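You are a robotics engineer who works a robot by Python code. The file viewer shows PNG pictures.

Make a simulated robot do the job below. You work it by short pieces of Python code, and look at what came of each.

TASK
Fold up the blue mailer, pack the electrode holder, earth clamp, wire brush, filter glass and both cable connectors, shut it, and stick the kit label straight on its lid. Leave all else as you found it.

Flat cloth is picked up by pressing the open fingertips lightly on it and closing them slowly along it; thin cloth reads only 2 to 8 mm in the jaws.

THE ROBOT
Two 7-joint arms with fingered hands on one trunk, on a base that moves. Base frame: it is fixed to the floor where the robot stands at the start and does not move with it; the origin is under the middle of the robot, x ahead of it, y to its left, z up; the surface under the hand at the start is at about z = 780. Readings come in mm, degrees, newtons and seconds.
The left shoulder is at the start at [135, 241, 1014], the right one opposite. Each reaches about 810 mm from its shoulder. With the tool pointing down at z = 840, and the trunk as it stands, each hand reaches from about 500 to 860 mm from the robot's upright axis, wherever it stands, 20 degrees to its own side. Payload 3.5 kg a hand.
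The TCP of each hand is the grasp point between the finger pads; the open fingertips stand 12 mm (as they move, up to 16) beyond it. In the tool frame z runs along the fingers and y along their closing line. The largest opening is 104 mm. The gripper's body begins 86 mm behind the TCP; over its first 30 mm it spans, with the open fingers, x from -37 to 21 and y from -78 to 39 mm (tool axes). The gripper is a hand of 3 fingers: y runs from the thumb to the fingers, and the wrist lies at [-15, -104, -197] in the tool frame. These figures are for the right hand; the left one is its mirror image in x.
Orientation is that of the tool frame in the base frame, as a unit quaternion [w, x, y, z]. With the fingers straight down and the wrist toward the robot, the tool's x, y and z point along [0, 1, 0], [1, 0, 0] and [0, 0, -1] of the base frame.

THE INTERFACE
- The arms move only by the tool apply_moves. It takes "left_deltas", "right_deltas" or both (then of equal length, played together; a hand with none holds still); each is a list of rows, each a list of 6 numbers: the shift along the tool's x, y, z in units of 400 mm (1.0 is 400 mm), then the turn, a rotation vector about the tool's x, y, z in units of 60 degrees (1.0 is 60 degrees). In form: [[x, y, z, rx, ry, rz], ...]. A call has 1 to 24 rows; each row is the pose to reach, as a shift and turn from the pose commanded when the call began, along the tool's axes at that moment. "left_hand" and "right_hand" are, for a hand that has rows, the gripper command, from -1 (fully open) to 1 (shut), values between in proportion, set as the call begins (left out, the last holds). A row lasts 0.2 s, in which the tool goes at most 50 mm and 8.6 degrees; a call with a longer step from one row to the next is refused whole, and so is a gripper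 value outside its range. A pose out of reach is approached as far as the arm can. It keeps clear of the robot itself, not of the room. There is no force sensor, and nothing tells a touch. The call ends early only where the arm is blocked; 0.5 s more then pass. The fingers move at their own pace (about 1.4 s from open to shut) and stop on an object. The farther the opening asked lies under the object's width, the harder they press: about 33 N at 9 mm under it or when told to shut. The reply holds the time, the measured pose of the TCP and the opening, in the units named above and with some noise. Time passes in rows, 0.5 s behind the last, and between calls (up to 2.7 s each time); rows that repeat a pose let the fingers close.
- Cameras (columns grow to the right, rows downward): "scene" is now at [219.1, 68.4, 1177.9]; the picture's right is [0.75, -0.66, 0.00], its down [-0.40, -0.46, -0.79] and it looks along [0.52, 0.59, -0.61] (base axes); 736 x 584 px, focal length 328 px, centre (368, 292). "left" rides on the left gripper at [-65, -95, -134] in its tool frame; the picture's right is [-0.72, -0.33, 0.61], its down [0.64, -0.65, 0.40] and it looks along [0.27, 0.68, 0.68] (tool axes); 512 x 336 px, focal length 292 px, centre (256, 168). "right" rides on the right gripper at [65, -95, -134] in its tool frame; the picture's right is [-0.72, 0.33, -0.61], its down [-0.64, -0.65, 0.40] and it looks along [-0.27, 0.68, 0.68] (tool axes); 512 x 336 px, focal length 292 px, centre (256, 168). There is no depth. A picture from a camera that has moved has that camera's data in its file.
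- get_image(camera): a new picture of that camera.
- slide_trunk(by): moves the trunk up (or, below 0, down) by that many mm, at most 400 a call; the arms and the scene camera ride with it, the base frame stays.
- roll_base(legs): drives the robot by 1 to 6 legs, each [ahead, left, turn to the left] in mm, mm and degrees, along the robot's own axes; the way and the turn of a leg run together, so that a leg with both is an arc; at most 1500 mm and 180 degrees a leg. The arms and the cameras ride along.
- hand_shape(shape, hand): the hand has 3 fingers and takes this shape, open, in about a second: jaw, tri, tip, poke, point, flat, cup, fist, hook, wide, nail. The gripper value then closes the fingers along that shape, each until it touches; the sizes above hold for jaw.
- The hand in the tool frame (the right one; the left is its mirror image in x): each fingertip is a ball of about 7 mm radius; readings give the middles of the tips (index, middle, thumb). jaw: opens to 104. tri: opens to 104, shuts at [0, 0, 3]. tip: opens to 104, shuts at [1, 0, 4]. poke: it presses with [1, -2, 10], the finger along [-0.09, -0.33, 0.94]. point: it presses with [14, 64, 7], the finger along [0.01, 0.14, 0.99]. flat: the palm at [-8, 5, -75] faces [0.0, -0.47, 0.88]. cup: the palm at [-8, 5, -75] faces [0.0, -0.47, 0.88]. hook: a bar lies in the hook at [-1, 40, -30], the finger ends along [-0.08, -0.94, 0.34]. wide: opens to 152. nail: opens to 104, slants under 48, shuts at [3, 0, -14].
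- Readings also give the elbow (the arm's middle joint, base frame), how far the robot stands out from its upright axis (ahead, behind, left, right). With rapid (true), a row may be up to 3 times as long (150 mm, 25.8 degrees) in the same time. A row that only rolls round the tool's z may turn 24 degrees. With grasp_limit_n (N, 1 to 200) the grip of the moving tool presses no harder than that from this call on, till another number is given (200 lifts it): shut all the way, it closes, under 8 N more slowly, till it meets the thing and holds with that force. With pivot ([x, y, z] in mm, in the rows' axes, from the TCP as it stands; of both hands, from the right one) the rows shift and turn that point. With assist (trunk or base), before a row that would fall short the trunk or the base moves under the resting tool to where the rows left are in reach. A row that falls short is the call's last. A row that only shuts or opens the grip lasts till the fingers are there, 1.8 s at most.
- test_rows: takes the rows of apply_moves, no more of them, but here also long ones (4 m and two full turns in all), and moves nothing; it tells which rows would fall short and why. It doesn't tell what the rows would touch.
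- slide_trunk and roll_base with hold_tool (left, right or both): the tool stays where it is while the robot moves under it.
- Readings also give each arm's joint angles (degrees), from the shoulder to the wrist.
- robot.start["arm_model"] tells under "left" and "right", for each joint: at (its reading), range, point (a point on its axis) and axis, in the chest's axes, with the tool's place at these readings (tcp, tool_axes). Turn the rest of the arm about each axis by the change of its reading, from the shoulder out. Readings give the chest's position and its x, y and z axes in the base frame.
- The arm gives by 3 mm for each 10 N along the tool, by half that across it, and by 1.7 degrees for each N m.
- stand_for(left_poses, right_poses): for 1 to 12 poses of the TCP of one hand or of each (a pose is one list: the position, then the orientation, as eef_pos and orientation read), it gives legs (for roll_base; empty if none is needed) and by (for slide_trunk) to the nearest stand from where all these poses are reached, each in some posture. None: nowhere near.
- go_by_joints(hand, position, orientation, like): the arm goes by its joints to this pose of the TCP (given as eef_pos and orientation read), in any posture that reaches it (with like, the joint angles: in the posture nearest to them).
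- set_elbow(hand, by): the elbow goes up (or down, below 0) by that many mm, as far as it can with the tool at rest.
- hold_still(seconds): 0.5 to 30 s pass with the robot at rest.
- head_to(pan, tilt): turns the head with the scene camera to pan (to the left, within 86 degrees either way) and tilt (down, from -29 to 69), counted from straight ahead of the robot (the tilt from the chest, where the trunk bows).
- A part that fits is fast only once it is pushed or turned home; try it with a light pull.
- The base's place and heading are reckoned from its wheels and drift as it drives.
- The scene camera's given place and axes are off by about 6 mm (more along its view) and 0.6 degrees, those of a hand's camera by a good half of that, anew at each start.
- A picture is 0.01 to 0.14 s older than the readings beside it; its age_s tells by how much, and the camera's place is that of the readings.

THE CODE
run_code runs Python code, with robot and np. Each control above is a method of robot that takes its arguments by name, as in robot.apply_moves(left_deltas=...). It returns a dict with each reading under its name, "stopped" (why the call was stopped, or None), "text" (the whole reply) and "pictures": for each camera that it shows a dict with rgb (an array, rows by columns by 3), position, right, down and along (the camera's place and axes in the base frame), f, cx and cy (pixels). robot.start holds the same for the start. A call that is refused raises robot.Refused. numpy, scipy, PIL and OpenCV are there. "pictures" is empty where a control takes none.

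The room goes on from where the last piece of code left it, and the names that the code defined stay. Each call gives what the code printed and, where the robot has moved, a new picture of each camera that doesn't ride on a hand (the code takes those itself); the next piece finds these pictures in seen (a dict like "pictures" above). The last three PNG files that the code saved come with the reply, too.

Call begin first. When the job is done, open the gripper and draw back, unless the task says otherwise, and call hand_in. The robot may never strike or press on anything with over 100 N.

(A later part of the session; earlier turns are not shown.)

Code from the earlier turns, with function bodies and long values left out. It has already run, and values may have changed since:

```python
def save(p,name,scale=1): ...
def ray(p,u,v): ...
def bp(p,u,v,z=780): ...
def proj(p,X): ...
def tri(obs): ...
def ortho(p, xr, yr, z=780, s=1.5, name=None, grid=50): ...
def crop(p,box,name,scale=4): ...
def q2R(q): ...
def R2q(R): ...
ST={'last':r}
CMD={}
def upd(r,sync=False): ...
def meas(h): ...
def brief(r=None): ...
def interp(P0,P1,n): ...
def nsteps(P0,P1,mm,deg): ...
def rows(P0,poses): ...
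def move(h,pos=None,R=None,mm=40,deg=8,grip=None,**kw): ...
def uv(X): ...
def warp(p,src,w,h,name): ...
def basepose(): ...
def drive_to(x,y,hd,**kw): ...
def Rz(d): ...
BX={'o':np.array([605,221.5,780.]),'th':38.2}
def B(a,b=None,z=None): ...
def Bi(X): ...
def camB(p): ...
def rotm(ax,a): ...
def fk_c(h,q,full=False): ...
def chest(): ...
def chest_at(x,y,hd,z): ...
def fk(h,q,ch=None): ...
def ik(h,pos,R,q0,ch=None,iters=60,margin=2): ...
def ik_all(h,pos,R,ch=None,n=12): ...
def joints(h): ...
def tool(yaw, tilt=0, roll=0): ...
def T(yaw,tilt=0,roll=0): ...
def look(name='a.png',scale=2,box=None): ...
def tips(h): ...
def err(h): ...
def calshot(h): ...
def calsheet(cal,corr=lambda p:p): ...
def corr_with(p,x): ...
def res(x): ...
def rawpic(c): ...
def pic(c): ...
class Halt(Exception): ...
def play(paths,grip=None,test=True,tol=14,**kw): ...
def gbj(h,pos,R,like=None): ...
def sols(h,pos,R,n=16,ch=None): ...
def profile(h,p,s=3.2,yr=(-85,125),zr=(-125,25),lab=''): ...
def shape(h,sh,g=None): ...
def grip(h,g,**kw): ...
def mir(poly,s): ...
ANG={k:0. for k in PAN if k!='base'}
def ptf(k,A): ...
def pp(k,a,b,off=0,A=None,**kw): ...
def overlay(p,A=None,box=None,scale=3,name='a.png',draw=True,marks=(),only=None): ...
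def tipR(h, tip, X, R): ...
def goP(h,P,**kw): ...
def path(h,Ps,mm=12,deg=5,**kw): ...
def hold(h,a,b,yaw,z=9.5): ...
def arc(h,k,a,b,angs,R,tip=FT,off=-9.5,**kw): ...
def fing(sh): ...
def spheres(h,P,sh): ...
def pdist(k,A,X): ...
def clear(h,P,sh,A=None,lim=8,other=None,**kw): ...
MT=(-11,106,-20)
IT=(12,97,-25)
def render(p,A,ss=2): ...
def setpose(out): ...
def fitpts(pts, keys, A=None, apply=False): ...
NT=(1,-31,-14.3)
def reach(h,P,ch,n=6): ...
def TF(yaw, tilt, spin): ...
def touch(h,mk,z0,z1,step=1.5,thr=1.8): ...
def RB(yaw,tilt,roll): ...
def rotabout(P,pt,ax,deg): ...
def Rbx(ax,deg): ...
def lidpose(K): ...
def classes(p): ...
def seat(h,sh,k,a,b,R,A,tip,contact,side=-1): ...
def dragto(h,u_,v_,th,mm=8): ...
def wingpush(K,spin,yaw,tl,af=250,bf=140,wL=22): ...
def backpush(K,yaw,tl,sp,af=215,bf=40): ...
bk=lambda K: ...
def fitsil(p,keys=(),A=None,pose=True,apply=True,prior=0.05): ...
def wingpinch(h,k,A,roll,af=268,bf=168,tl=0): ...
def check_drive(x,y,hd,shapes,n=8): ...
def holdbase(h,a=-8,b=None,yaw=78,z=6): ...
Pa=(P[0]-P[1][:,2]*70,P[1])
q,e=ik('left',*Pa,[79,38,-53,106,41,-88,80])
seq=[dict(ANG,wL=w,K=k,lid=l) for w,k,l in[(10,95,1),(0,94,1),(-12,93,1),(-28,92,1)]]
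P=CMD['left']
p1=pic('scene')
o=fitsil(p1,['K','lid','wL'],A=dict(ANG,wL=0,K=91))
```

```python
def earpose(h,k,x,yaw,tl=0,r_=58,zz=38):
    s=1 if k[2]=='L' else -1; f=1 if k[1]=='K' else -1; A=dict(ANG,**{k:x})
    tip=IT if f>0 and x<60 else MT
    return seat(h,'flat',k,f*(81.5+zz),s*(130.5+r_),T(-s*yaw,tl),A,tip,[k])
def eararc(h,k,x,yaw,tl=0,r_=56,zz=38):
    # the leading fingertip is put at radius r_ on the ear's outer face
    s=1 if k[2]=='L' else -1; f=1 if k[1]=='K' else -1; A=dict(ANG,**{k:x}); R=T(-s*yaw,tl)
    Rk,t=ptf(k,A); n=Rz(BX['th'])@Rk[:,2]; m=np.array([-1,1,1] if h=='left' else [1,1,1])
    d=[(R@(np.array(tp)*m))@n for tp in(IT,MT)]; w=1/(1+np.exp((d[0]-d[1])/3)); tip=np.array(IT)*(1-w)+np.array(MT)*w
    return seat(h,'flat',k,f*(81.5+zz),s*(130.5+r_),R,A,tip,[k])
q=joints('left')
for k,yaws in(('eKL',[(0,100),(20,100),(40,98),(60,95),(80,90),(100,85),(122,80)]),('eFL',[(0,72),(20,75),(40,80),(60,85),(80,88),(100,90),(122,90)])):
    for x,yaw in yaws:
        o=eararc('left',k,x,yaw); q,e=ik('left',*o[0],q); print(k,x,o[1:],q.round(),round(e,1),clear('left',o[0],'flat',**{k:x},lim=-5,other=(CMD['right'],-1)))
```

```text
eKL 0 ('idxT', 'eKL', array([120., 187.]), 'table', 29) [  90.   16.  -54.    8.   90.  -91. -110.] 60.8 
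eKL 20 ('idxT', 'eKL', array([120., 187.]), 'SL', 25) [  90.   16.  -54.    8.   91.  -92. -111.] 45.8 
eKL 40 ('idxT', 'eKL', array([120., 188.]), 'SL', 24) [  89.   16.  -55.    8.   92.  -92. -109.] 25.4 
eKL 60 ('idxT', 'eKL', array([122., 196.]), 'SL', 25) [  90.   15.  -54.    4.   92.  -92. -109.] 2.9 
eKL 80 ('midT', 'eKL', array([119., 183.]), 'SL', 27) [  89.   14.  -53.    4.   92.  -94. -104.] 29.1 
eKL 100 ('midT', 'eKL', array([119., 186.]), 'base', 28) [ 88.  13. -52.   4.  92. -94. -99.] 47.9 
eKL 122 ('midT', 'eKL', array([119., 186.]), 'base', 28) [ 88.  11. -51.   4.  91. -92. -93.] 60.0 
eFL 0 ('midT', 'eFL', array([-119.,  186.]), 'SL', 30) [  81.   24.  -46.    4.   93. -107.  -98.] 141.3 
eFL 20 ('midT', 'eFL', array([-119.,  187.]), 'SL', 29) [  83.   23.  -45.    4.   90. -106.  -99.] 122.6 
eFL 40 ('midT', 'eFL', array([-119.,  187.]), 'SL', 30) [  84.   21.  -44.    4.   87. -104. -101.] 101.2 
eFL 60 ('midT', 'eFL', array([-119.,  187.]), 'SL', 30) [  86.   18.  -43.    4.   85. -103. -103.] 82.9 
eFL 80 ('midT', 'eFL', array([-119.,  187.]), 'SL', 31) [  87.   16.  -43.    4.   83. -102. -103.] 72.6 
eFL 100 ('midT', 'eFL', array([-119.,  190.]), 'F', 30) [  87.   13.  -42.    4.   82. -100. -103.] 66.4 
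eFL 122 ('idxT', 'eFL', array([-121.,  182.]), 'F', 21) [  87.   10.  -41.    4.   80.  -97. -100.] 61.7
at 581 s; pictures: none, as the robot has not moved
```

```python
def ik2(h,P,q0=None,ch=None):
    q0=np.array(joints(h) if q0 is None else q0,float); best=None
    for s in(q0,np.array([70,45,-50,80,90,-60,-40.]),np.array([80,30,-55,70,70,-75,20.])):
        s=s.copy(); s[3]=max(s[3],45); q,e=ik(h,P[0],P[1],s,ch)
        if best is None or e<best[1]: best=(q,e)
        if e<0.5: break
    return best
for k,yaws in(('eKL',[(0,74),(20,78),(40,80),(60,82),(80,82),(100,80),(122,78)]),('eFL',[(0,72),(20,75),(40,80),(60,85),(80,88),(100,90),(122,90)])):
    for x,yaw in yaws:
        o=eararc('left',k,x,yaw,tl=-5); q,e=ik2('left',o[0]); print(k,x,o[1:],q.round(),round(e,1),clear('left',o[0],'flat',**{k:x},lim=-5,other=(CMD['right'],-1)))
```

```text
eKL 0 ('thT', 'eKL', array([146., 215.]), 'table', 29) [ 86.  22. -54.  24.  88. -80. -80.] 15.8 
eKL 20 ('idxT', 'eKL', array([120., 187.]), 'SL', 25) [ 79.  31. -53.  43.  90. -82. -74.] 0.0 
eKL 40 ('idxT', 'eKL', array([120., 187.]), 'SL', 23) [ 77.  34. -53.  51.  90. -82. -71.] 0.0 
eKL 60 ('idxT', 'eKL', array([120., 188.]), 'SL', 23) [ 75.  36. -53.  58.  91. -82. -69.] 0.0 
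eKL 80 ('midT', 'eKL', array([117., 176.]), 'SL', 26) [ 72.  40. -53.  69.  91. -80. -62.] 0.1 
eKL 100 ('midT', 'eKL', array([119., 185.]), 'base', 28) [ 70.  42. -54.  77.  90. -78. -54.] 0.0 
eKL 122 ('midT', 'eKL', array([119., 186.]), 'base', 28) [ 70.  40. -55.  80.  88. -76. -49.] 0.0 
eFL 0 ('midT', 'eFL', array([-119.,  186.]), 'SL', 30) [ 51.  71. -47. 114.  93. -63. -39.] 0.0 
eFL 20 ('midT', 'eFL', array([-119.,  187.]), 'SL', 29) [ 54.  66. -48. 107.  94. -68. -45.] 0.1 
eFL 40 ('midT', 'eFL', array([-119.,  187.]), 'SL', 30) [ 59.  59. -49.  98.  95. -74. -52.] 0.0 
eFL 60 ('midT', 'eFL', array([-119.,  187.]), 'SL', 30) [ 63.  53. -50.  90.  94. -79. -58.] 0.1 
eFL 80 ('midT', 'eFL', array([-119.,  187.]), 'SL', 31) [ 66.  48. -51.  85.  93. -81. -61.] 0.1 
eFL 100 ('midT', 'eFL', array([-118.,  191.]), 'base', 30) [ 68.  44. -53.  82.  93. -82. -61.] 0.2 
eFL 122 ('idxT', 'eFL', array([-121.,  183.]), 'F', 20) [ 70.  40. -55.  79.  91. -81. -60.] 0.1
at 581 s; pictures: none, as the robot has not moved
```

```python
path('left',[(B(-20,330,230),T(-70,0))],mm=30,deg=8); shape('left','flat',-1)
c=Bi(CMD['right'][0]); move('right',B(c[0],c[1],30))
r=upd(robot.roll_base(legs=[[45,0,0]],hold_tool='both'),True); print(r['stopped'],r['robot x, y, heading'],Bi(CMD['right'][0]))
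p1=pic('scene'); fitsil(p1,['K','lid','wL'])
move('right',B(-8,-25,22),T(78)); move('right',B(-8,-25,6),mm=5); print(err('right'))
seqK=[(0,82),(20,82),(40,82),(60,82),(80,82),(100,80),(112,79),(123,78)]
Ps=[eararc('left','eKL',x,yaw,tl=-5)[0] for x,yaw in seqK]
P0=(B(Bi(Ps[0][0])+[8,0,0]),Ps[0][1]); Pa=(B(Bi(P0[0])+[-3,45,10]),P0[1]); Pb=(B(Bi(Pa[0])+[-40,15,60]),P0[1])
for P in(Pb,Pa,P0): print(ik2('left',P),clear('left',P,'flat',lim=12))
path('left',[Pb,Pa,P0],mm=20,deg=6)
p1=pic('scene'); overlay(p1,box=(100,180,450,430),scale=4)
```

```text
None [253.8, -89.3, 48.4] [ -7.3 -25.6  30.4]
{'da': 0.2, 'db': -0.2, 'th': -0.1, 'K': 91.3, 'lid': 1.5, 'wL': -7.5} 1192
(array([1.3, 1.2, 7.4]), array([ 1. , -0.5,  0. ]))
(array([ 78.6,  45.5, -48. ,  60.6,  94. , -92.7, -71.4]), np.float64(0.1915153852346695)) 
(array([ 81.3,  32.9, -51. ,  36.7,  89.8, -87.9, -84.4]), np.float64(0.040467951677435464)) 
(array([ 78.9,  31. , -51.8,  43.2,  89.2, -84.5, -77.8]), np.float64(0.2157863777732129)) eKL:thT:8
at 596 s; pictures: scene, a.png
```

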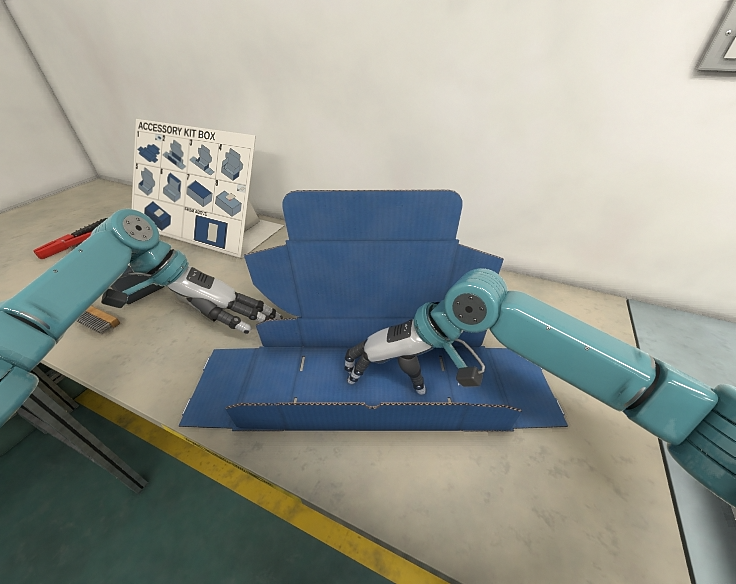

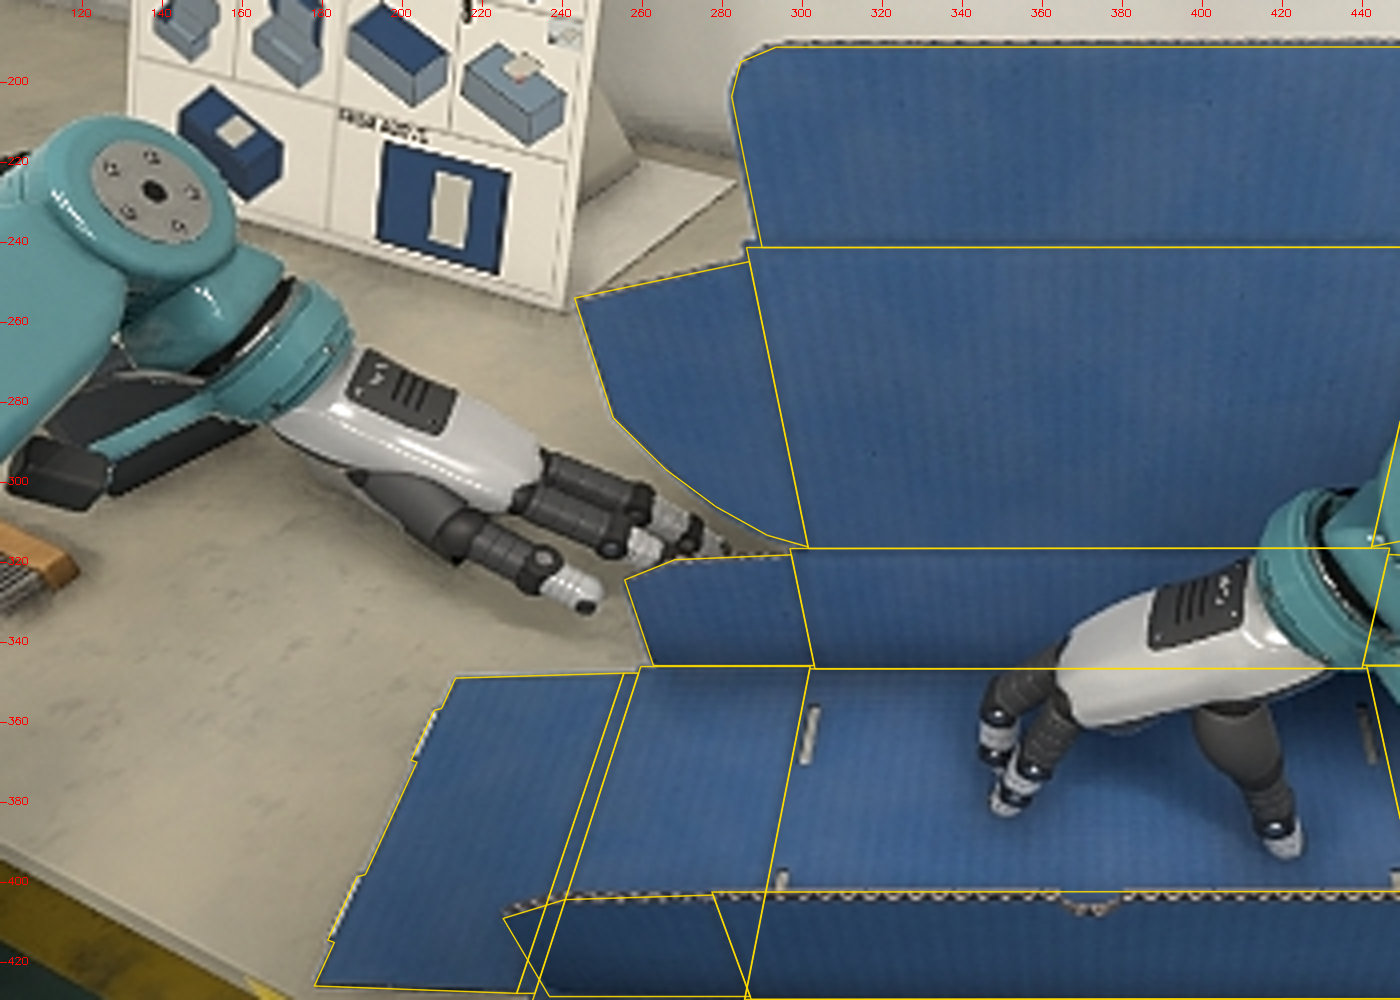

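```python
path('left',Ps[:5],mm=8); print(err('left'))
p1=pic('scene'); overlay(p1,dict(ANG,eKL=80),box=(170,270,400,440),scale=4,name='b.png')
path('left',Ps[5:],mm=6); print(err('left'))
p1=pic('scene'); overlay(p1,dict(ANG,eKL=123),box=(170,270,400,440),scale=4,name='c.png')
path('left',[Ps[5],(B(Bi(Ps[4][0])+[-5,70,20]),Ps[4][1])],mm=12)
p1=pic('scene'); fitsil(p1,['K','lid']); overlay(p1,dict(ANG,eKL=82),box=(170,270,400,440),scale=5)
```

```text
(array([0.3, 0. , 1.5]), array([ 0.1,  0.1, -0. ]))
(array([0.2, 0.4, 2.2]), array([ 0.1, -0.2, -0.1]))
{'da': -1.6, 'db': -1.8, 'th': 1.1, 'K': 93.9, 'lid': -9.3} 2126
at 609 s; pictures: scene, b.png, c.png, a.png
```

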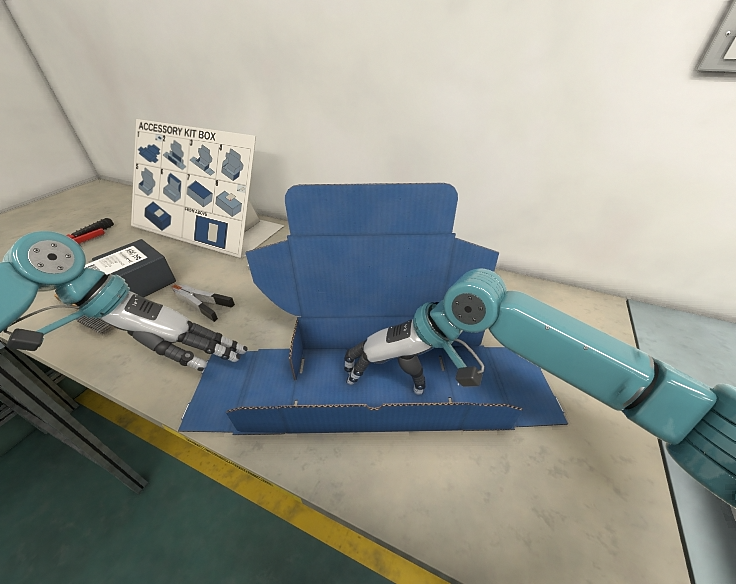

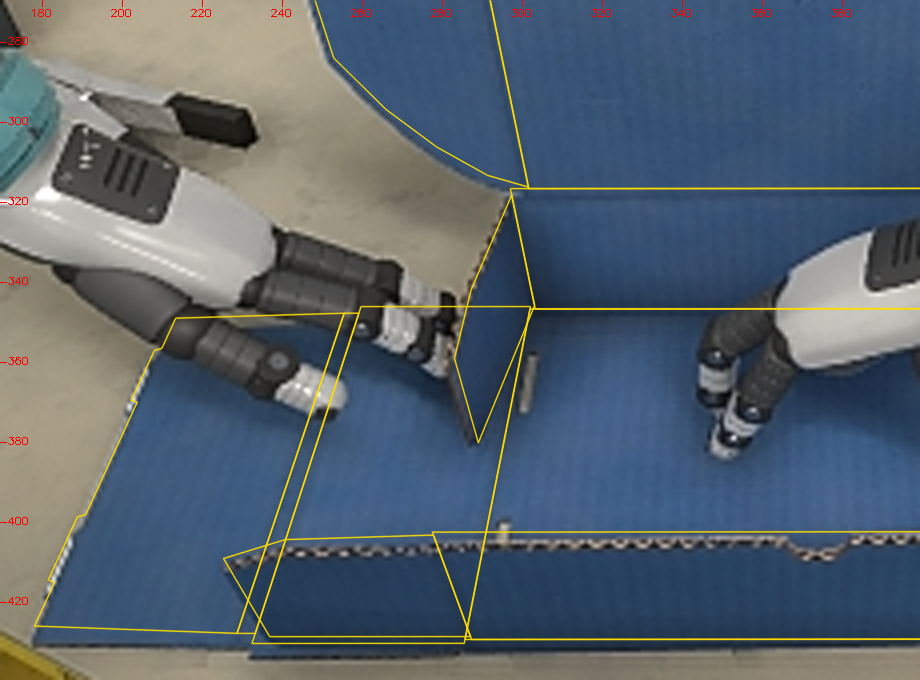

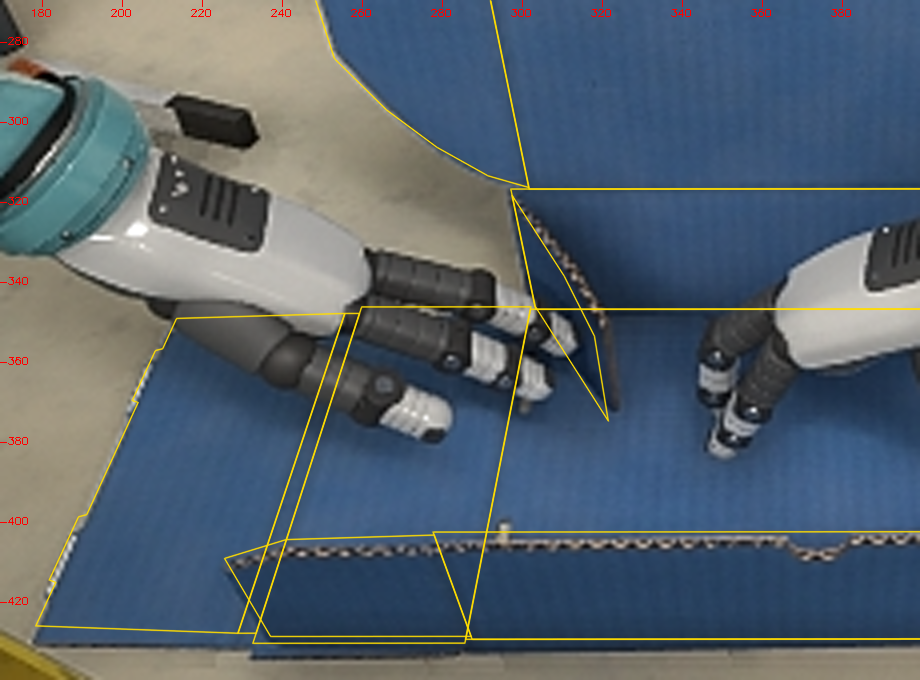

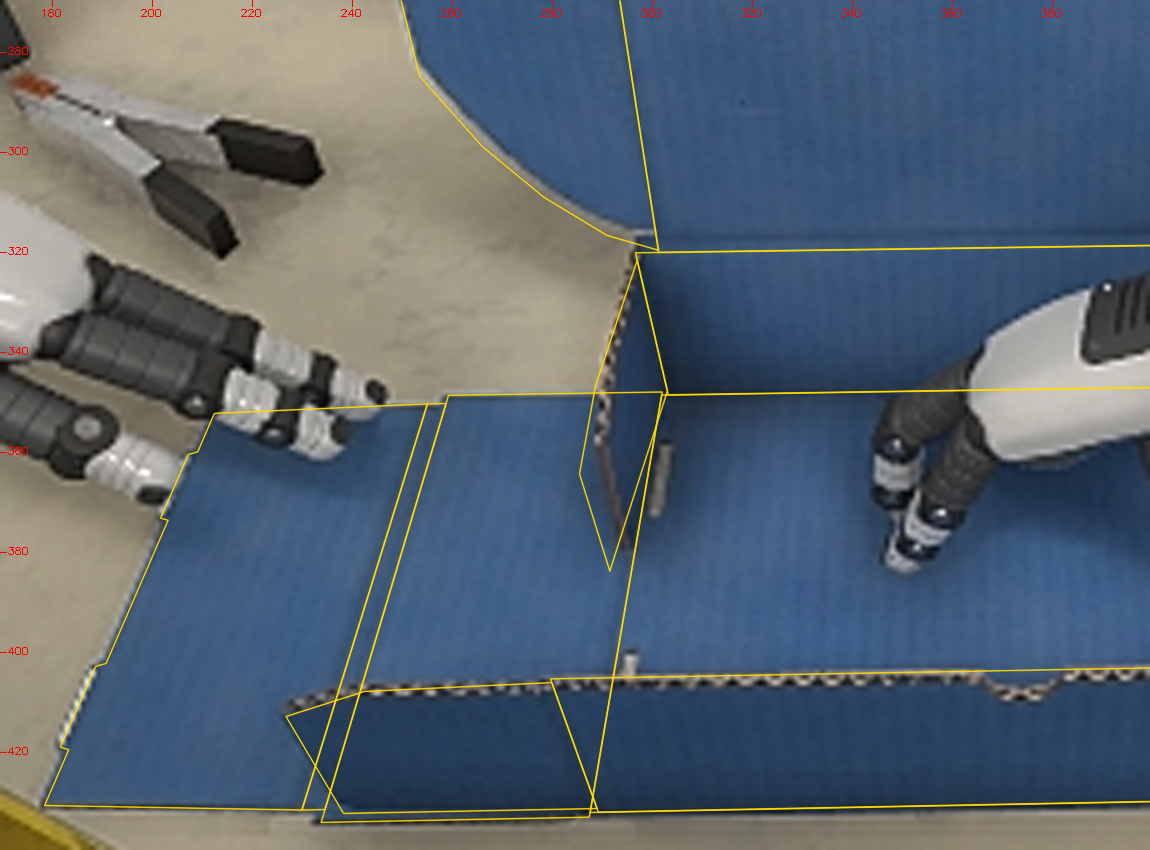

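```python
ANG.update(eKL=87,K=87,lid=1); fitsil(p1,['K','lid','wL'])
seqF=[(0,74),(20,76),(40,80),(60,85),(80,88),(100,90),(110,90),(118,90)]
Ps=[eararc('left','eFL',x,yaw,tl=-5)[0] for x,yaw in seqF]
P0=(B(Bi(Ps[0][0])+[-10,0,0]),Ps[0][1]); Pa=(B(Bi(P0[0])+[0,60,15]),P0[1]); Pb=(B(Bi(CMD['left'][0])+[0,35,20]),P0[1])
for P in[Pb]+interp(Pb,Pa,4)+[P0]: print(ik2('left',P)[1].round(1),clear('left',P,'flat',lim=12))
path('left',[Pb,Pa,P0],mm=20,deg=6)
path('left',Ps,mm=8); print(err('left'))
p1=pic('scene'); overlay(p1,dict(ANG,eFL=118),box=(170,290,400,460),scale=4,name='c.png')
path('left',[Ps[5],(B(Bi(Ps[4][0])+[-5,70,20]),Ps[4][1])],mm=12)
ANG['eFL']=82
p1=pic('scene'); fitsil(p1,['K','lid']); overlay(p1,box=(170,290,400,460),scale=5)
```

```text
{'da': -0.7, 'db': 1.2, 'th': 0.0, 'K': 87.5, 'lid': 0.4, 'wL': -7.8} 1037
0.0 
0.2 
0.0 
0.0 
0.0 
0.0 eFL:midT:12
(array([-0.5,  1.3,  2.6]), array([ 0.2, -0.2,  0.1]))
{'da': -0.1, 'db': 0.1, 'th': -0.0, 'K': 88.0, 'lid': -0.1} 1147
at 625 s; pictures: scene, c.png, a.png
```

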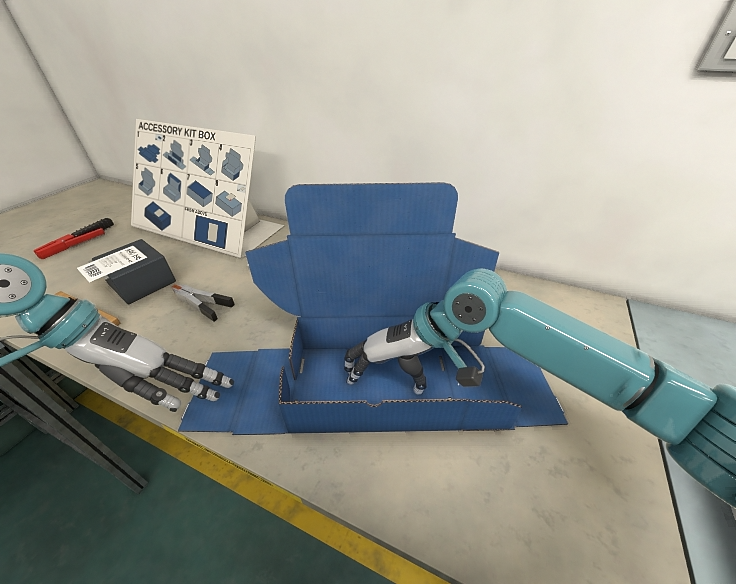

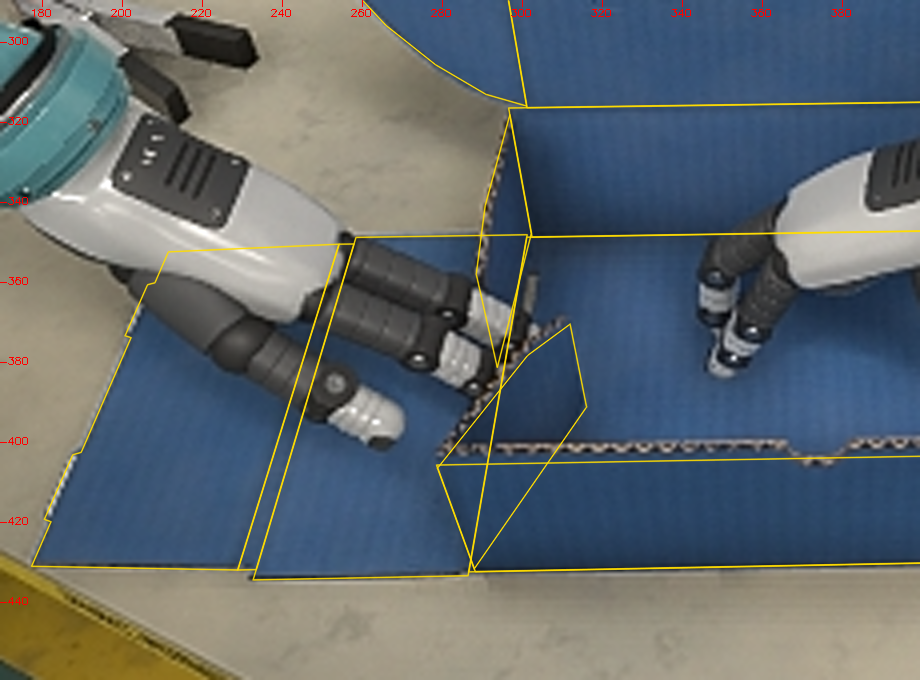

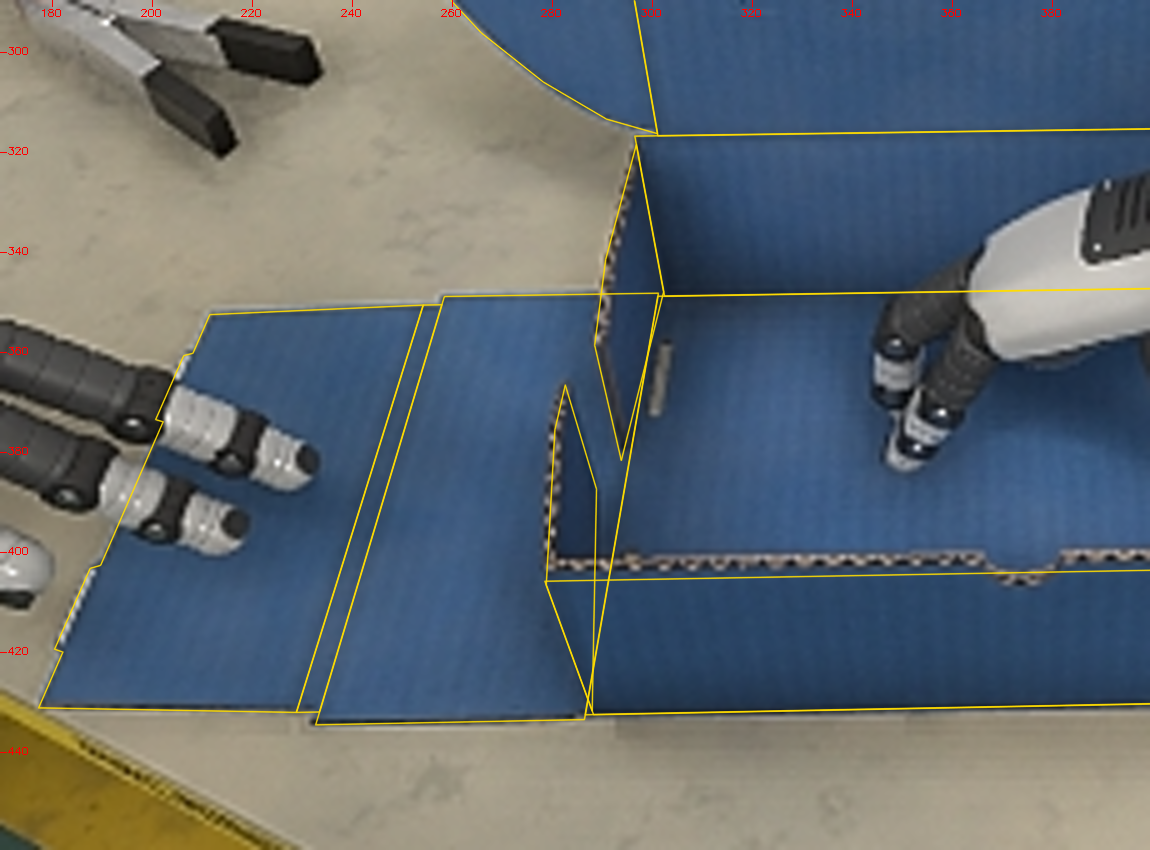

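```python
ANG.update(F=92,K=88,lid=0,wL=-7)
print('dispenser',[Bi(bp(p1,*a,780)).round() for a in[(128,304),(175,282)]],'clamp',[Bi(bp(p1,*a,780)).round() for a in[(215,321),(233,306)]])
path('left',[tipR('left',MT,(-10,280,130),T(-85,0))],mm=25); shape('left','nail',0.1)
RN=T(-85,18)
P=tipR('left',NT,(-2,315,13),RN); print(clear('left',P,'nail',lim=20),ik2('left',P))
path('left',[tipR('left',NT,(-2,318,60),RN),P],mm=20); print(err('left'),tips('left'))
c=Bi(CMD['right'][0]); move('right',B(c[0],c[1],25),mm=6); move('right',B(c[0]-8,c[1],135))
def pinchfront(h,b_,roll):
    R=T(0,-(ANG['F']-90),roll); X=B(pp('F',-138,b_,0))
    path(h,[(X+[0,0,75],R)],mm=30,deg=8,grip={h:0.2}); path(h,[(X,R)],mm=15); grip(h,1); upd(robot.hold_still(seconds=0.5)); print(tips(h),err(h)); return CMD[h]
PP0=pinchfront('right',-30,15)
Ps=[rotabout(PP0,(0,-300,0),(1,0,0),d) for d in (2,4)]
path('right',Ps,mm=5,deg=1.5)
p1=pic('scene'); pl=pic('left'); save(pl,'b.png',2); overlay(p1,box=(100,170,600,480),scale=3)
```

```text
dispenser [array([217., 531.,   0.]), array([293., 461.,   0.])] clamp [array([161., 322.,   0.]), array([206., 298.,   0.])]
IL:thT:10 table:thM:2 (array([ 51.3,  51.6, -39. ,  74.7, 114.6, -75.9, -81.7]), np.float64(0.022410246613859826))
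(array([-0.3, -1.7,  1.6]), array([-0.1, -0.1,  0.1])) [[  2.7 255.1  32.9]
 [  8.6 299.7  54.3]
 [ -2.2 313.   13.8]]
[[-76.9 -23.1  59.3]
 [-76.2 -42.3  55.1]
 [-88.5 -30.   59.4]] (array([-0.7,  0.5,  2.5]), array([ 0.3, -0.2,  0. ]))
at 646 s; pictures: scene, b.png, a.png
```

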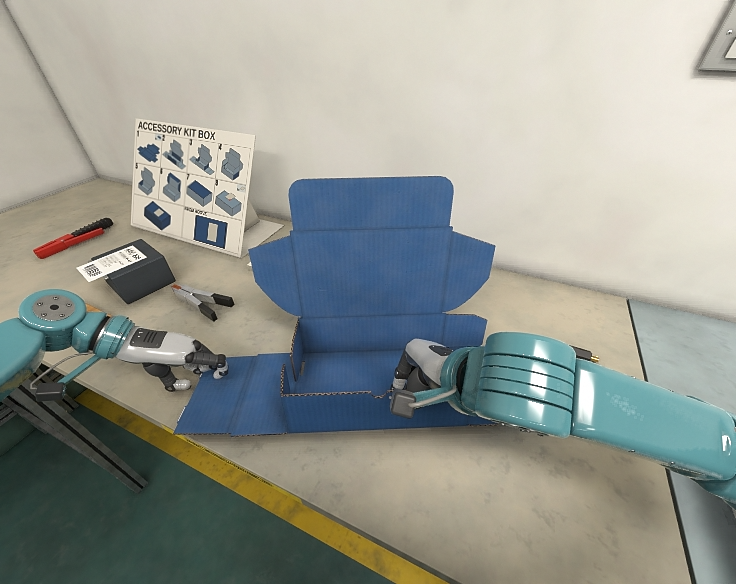

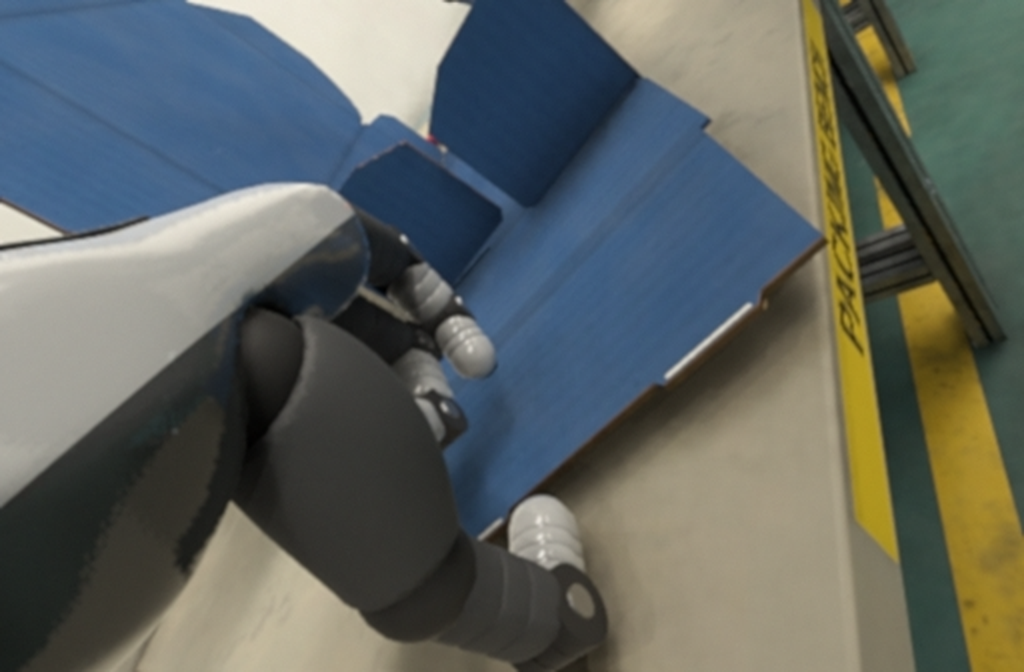

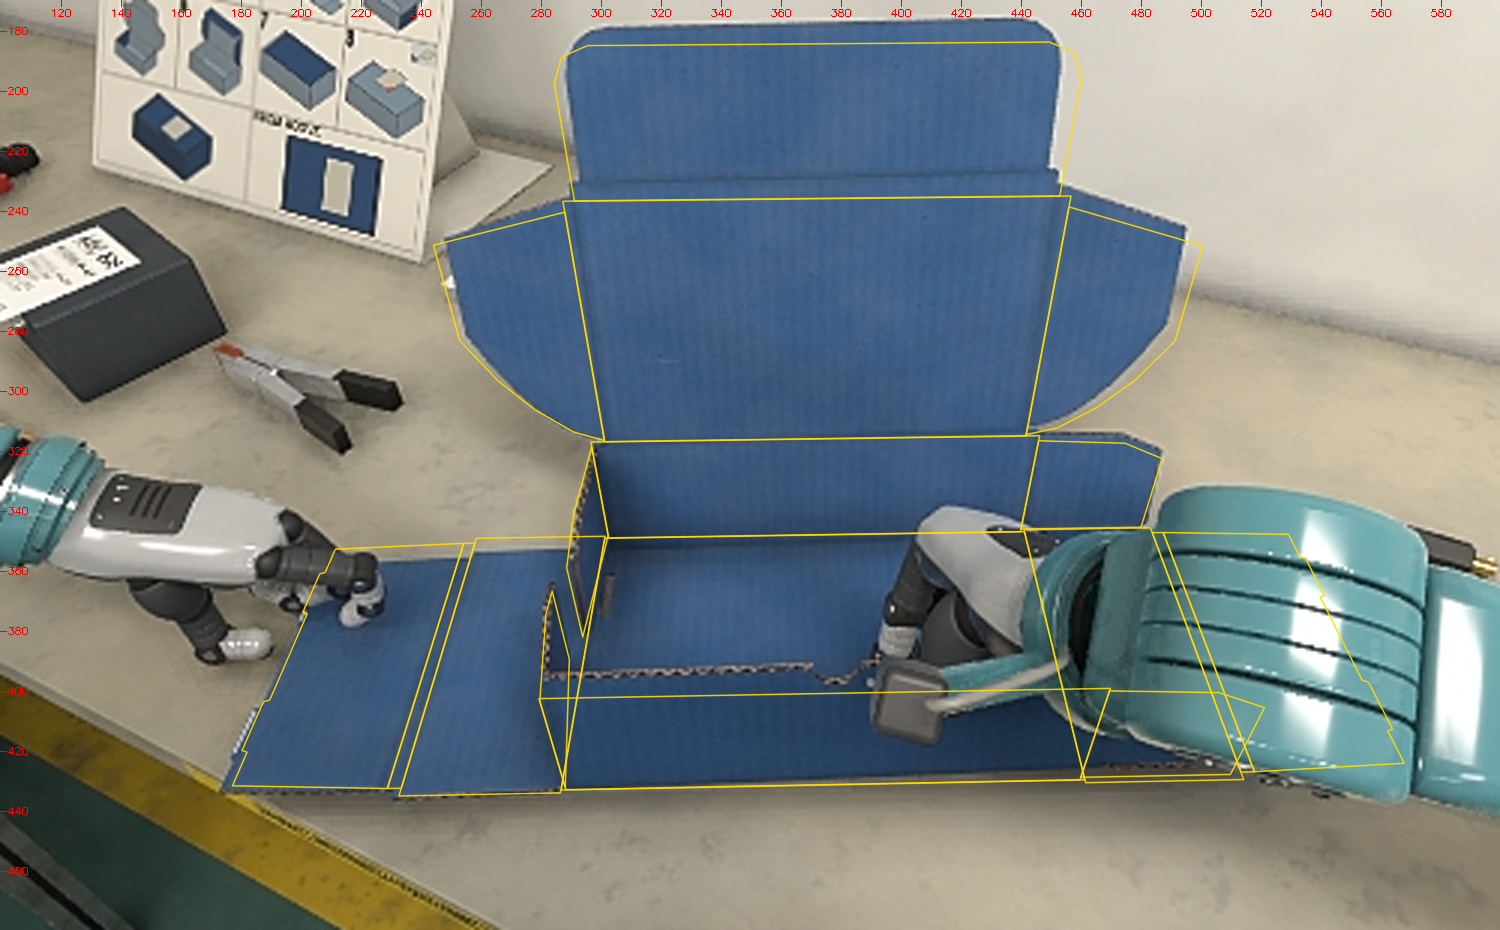

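```python
X,res_=tri([(p1,174,433),(pl,411.5,121)]); print(Bi(X),res_)
Ps=[rotabout(rotabout(PP0,(0,-300,0),(1,0,0),d),(-81,0,0),(0,1,0),-e) for d,e in ((2,0),(4,0),(6,2),(7.5,4))]
path('right',Ps[2:],mm=5,deg=1.5)
p1=pic('scene'); pl=pic('left'); save(pl,'b.png',2); overlay(p1,box=(100,170,600,480),scale=3)
```

```text
[-88.3 293.3  19.4] [1.1 1.1]
at 647 s; pictures: scene, b.png, a.png
```

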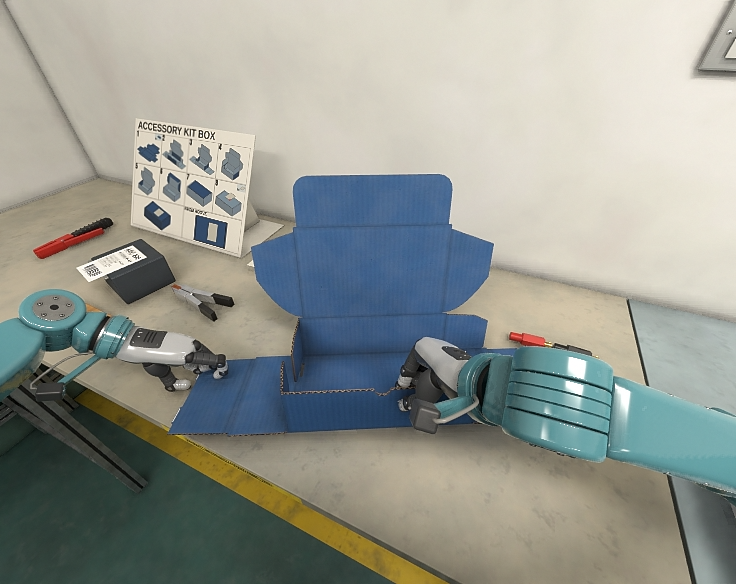

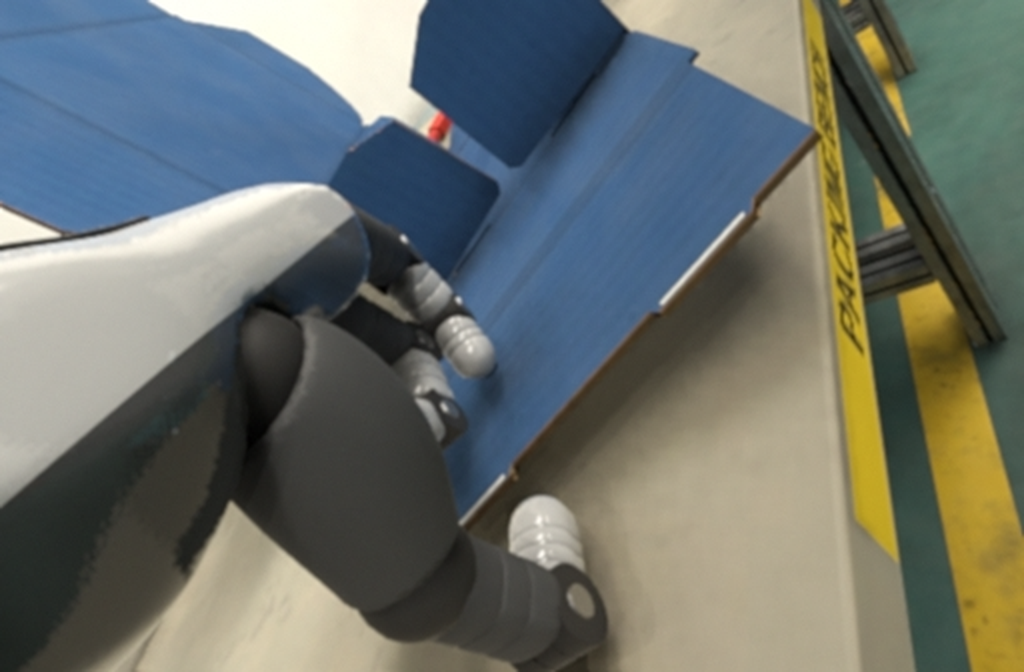

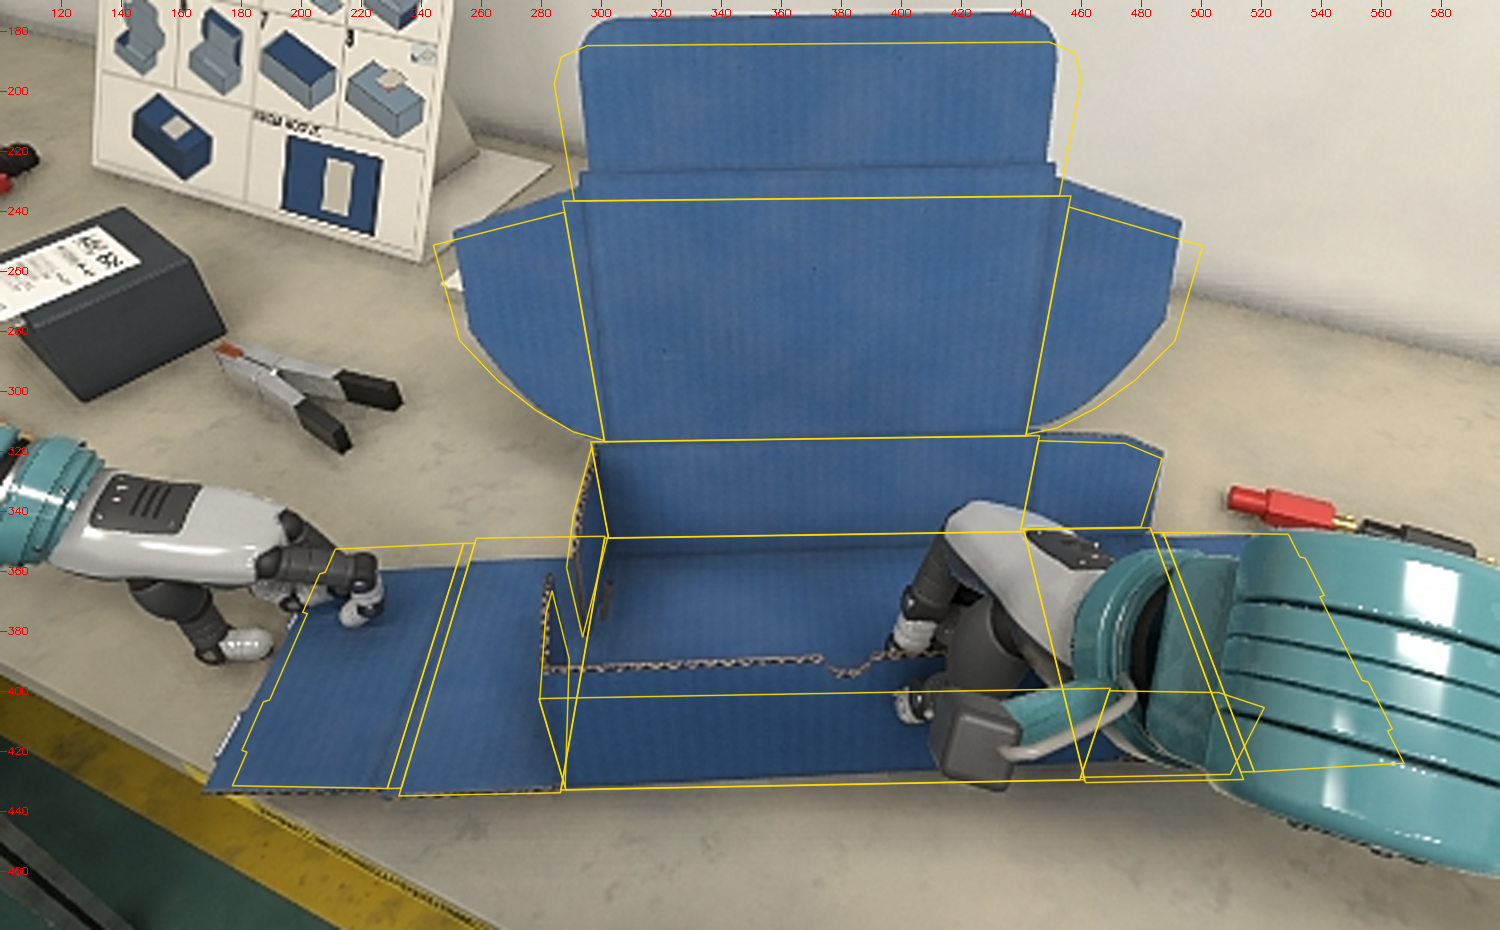

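```python
X,res_=tri([(p1,168,434),(pl,409,67)]); print(Bi(X),res_)
RN=T(-85,21)
path('left',[tipR('left',NT,(-35,313,14),RN)],mm=6); save(pic('left'),'c.png',1.5)
path('left',[tipR('left',NT,(-33,282,14),RN)],mm=5); print(err('left'))
save(pic('left'),'b.png',1.5)
path('right',Ps[2::-1]+[PP0],mm=5,deg=1.5)
grip('right',0.2); move('right',CMD['right'][0]+[0,0,85],mm=20)
p1=pic('scene'); fitsil(p1,['K','lid','SL'],A=dict(ANG,SL=4)); overlay(p1,box=(100,170,600,480),scale=3)
```

```text
[-99.4 289.3  39. ] [1. 1.]
(array([-1. ,  1.5,  1.5]), array([0. , 0.2, 0.3]))
{'da': -0.4, 'db': 0.7, 'th': 1.2, 'K': 88.6, 'lid': -1.2, 'SL': 6.2} 1749
at 656 s; pictures: scene, c.png, b.png, a.png
```

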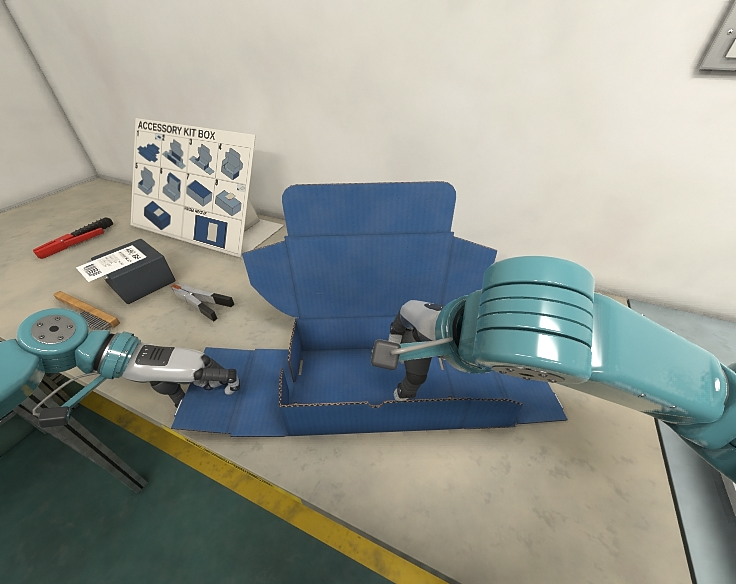

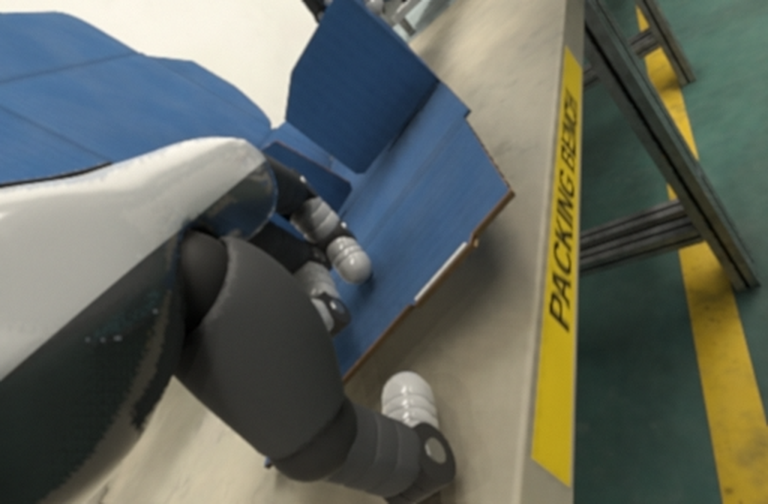

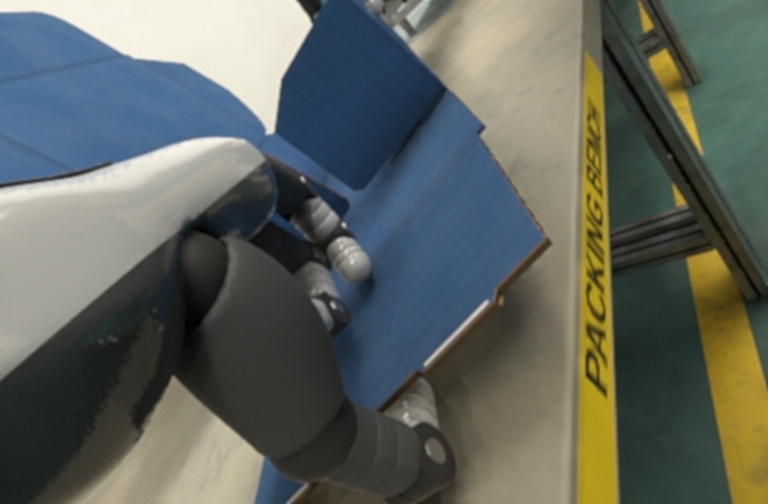

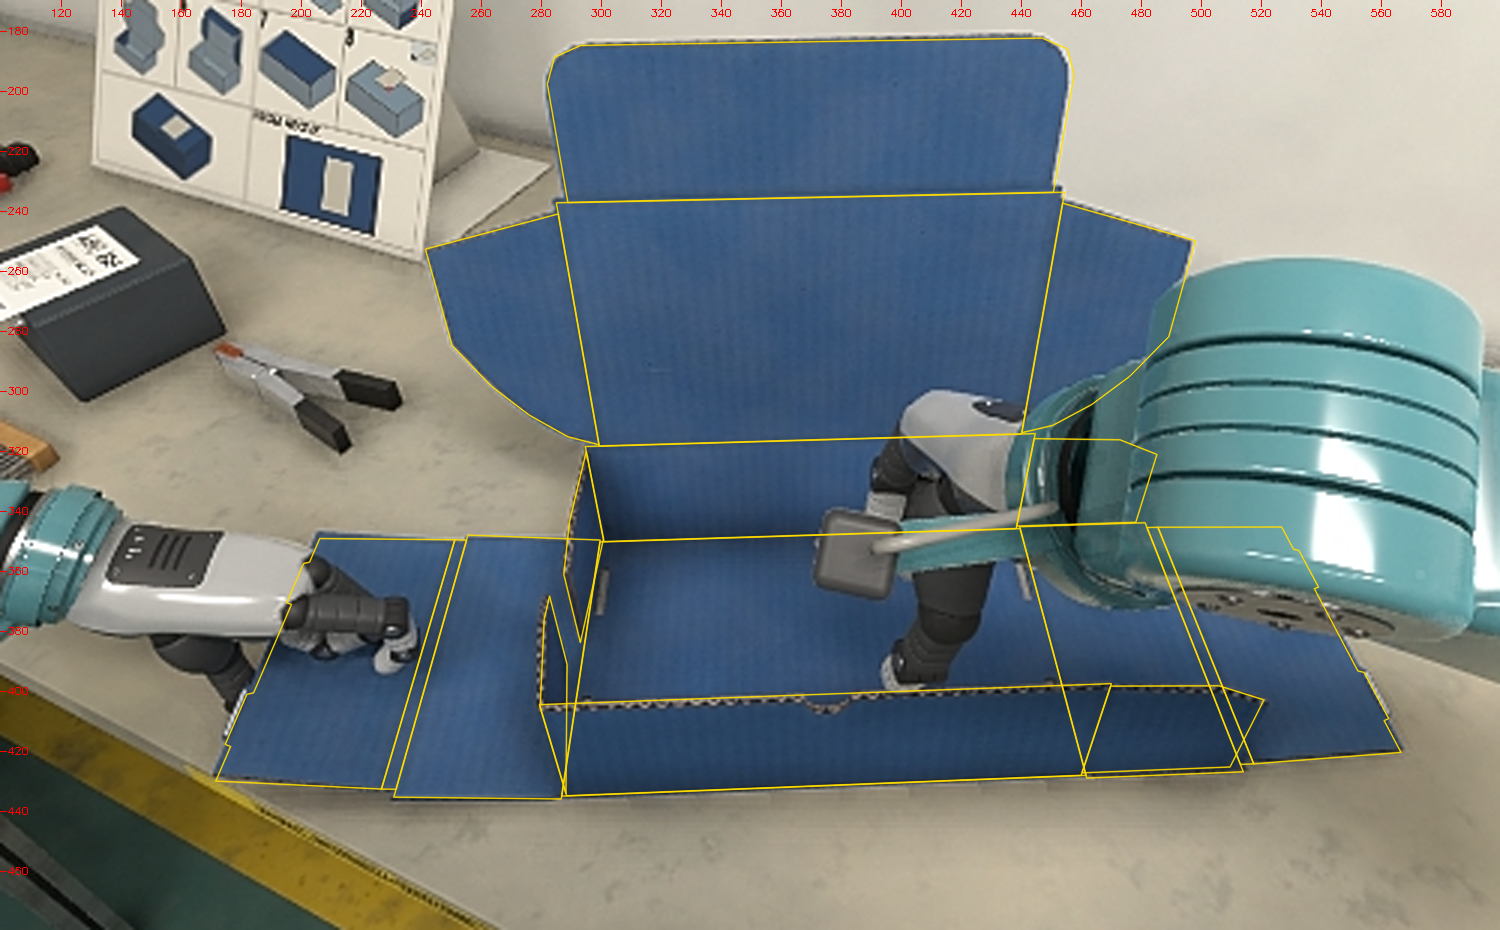

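```python
Z0=1.5
holdbase('right',a=-8,b=-52,yaw=80)
def sideA(s,al,be): n='L' if s>0 else 'R'; return dict(ANG,**{'S'+n:al,'s'+n:be/2,'I'+n:be/2})
def hookpose(h,al,be=None,a=-28,bf=282,tl=21):
    s=1 if h=='left' else -1; n='L' if s>0 else 'R'
    be=0.8*min(al,19+0.2*(al-19)) if be is None else be; A=sideA(s,al,be)
    return tipR(h,NT,pp('I'+n,a,s*bf,-9.3,A=A),T(-s*85,tl)),A
q=joints('left')
for al in(6,15,30,45,60,75,85):
    P,A=hookpose('left',al); q,e=ik('left',*P,q); print(al,Bi(P[0]),round(e,1),clear('left',P,'nail',A,other=(CMD['right'],-1)))
path('left',[hookpose('left',al)[0] for al in(8,15,22,30,38,45)],mm=8); print(err('left'))
p1=pic('scene'); A=hookpose('left',45)[1]; overlay(p1,A,box=(150,230,450,460),scale=4); save(pic('left'),'b.png',1.5)
```

```text
hold clearance base:midT:0 table:midT:3 | 
(array([1.4, 0.3, 7.7]), array([ 1.1, -0.5, -0.3]))
6 [-24.  248.3  11. ] 0.0 IL:thM:-2 table:thM:1
15 [-24.  242.5  42.1] 0.0 IL:thT:1
30 [-24.  223.2  82.4] 0.0 IL:thT:1
45 [-24.  195.3 113.2] 0.0 IL:thT:1
60 [-24.  159.9 135.1] 0.0 IL:thT:1
75 [-24.  119.9 146.2] 0.0 IL:thT:1
85 [-24.   92.3 147.2] 0.0 IL:thT:1
(array([-2.4,  0. ,  0.7]), array([ 0. ,  0.1, -0.1]))
at 667 s; pictures: scene, a.png, b.png
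```

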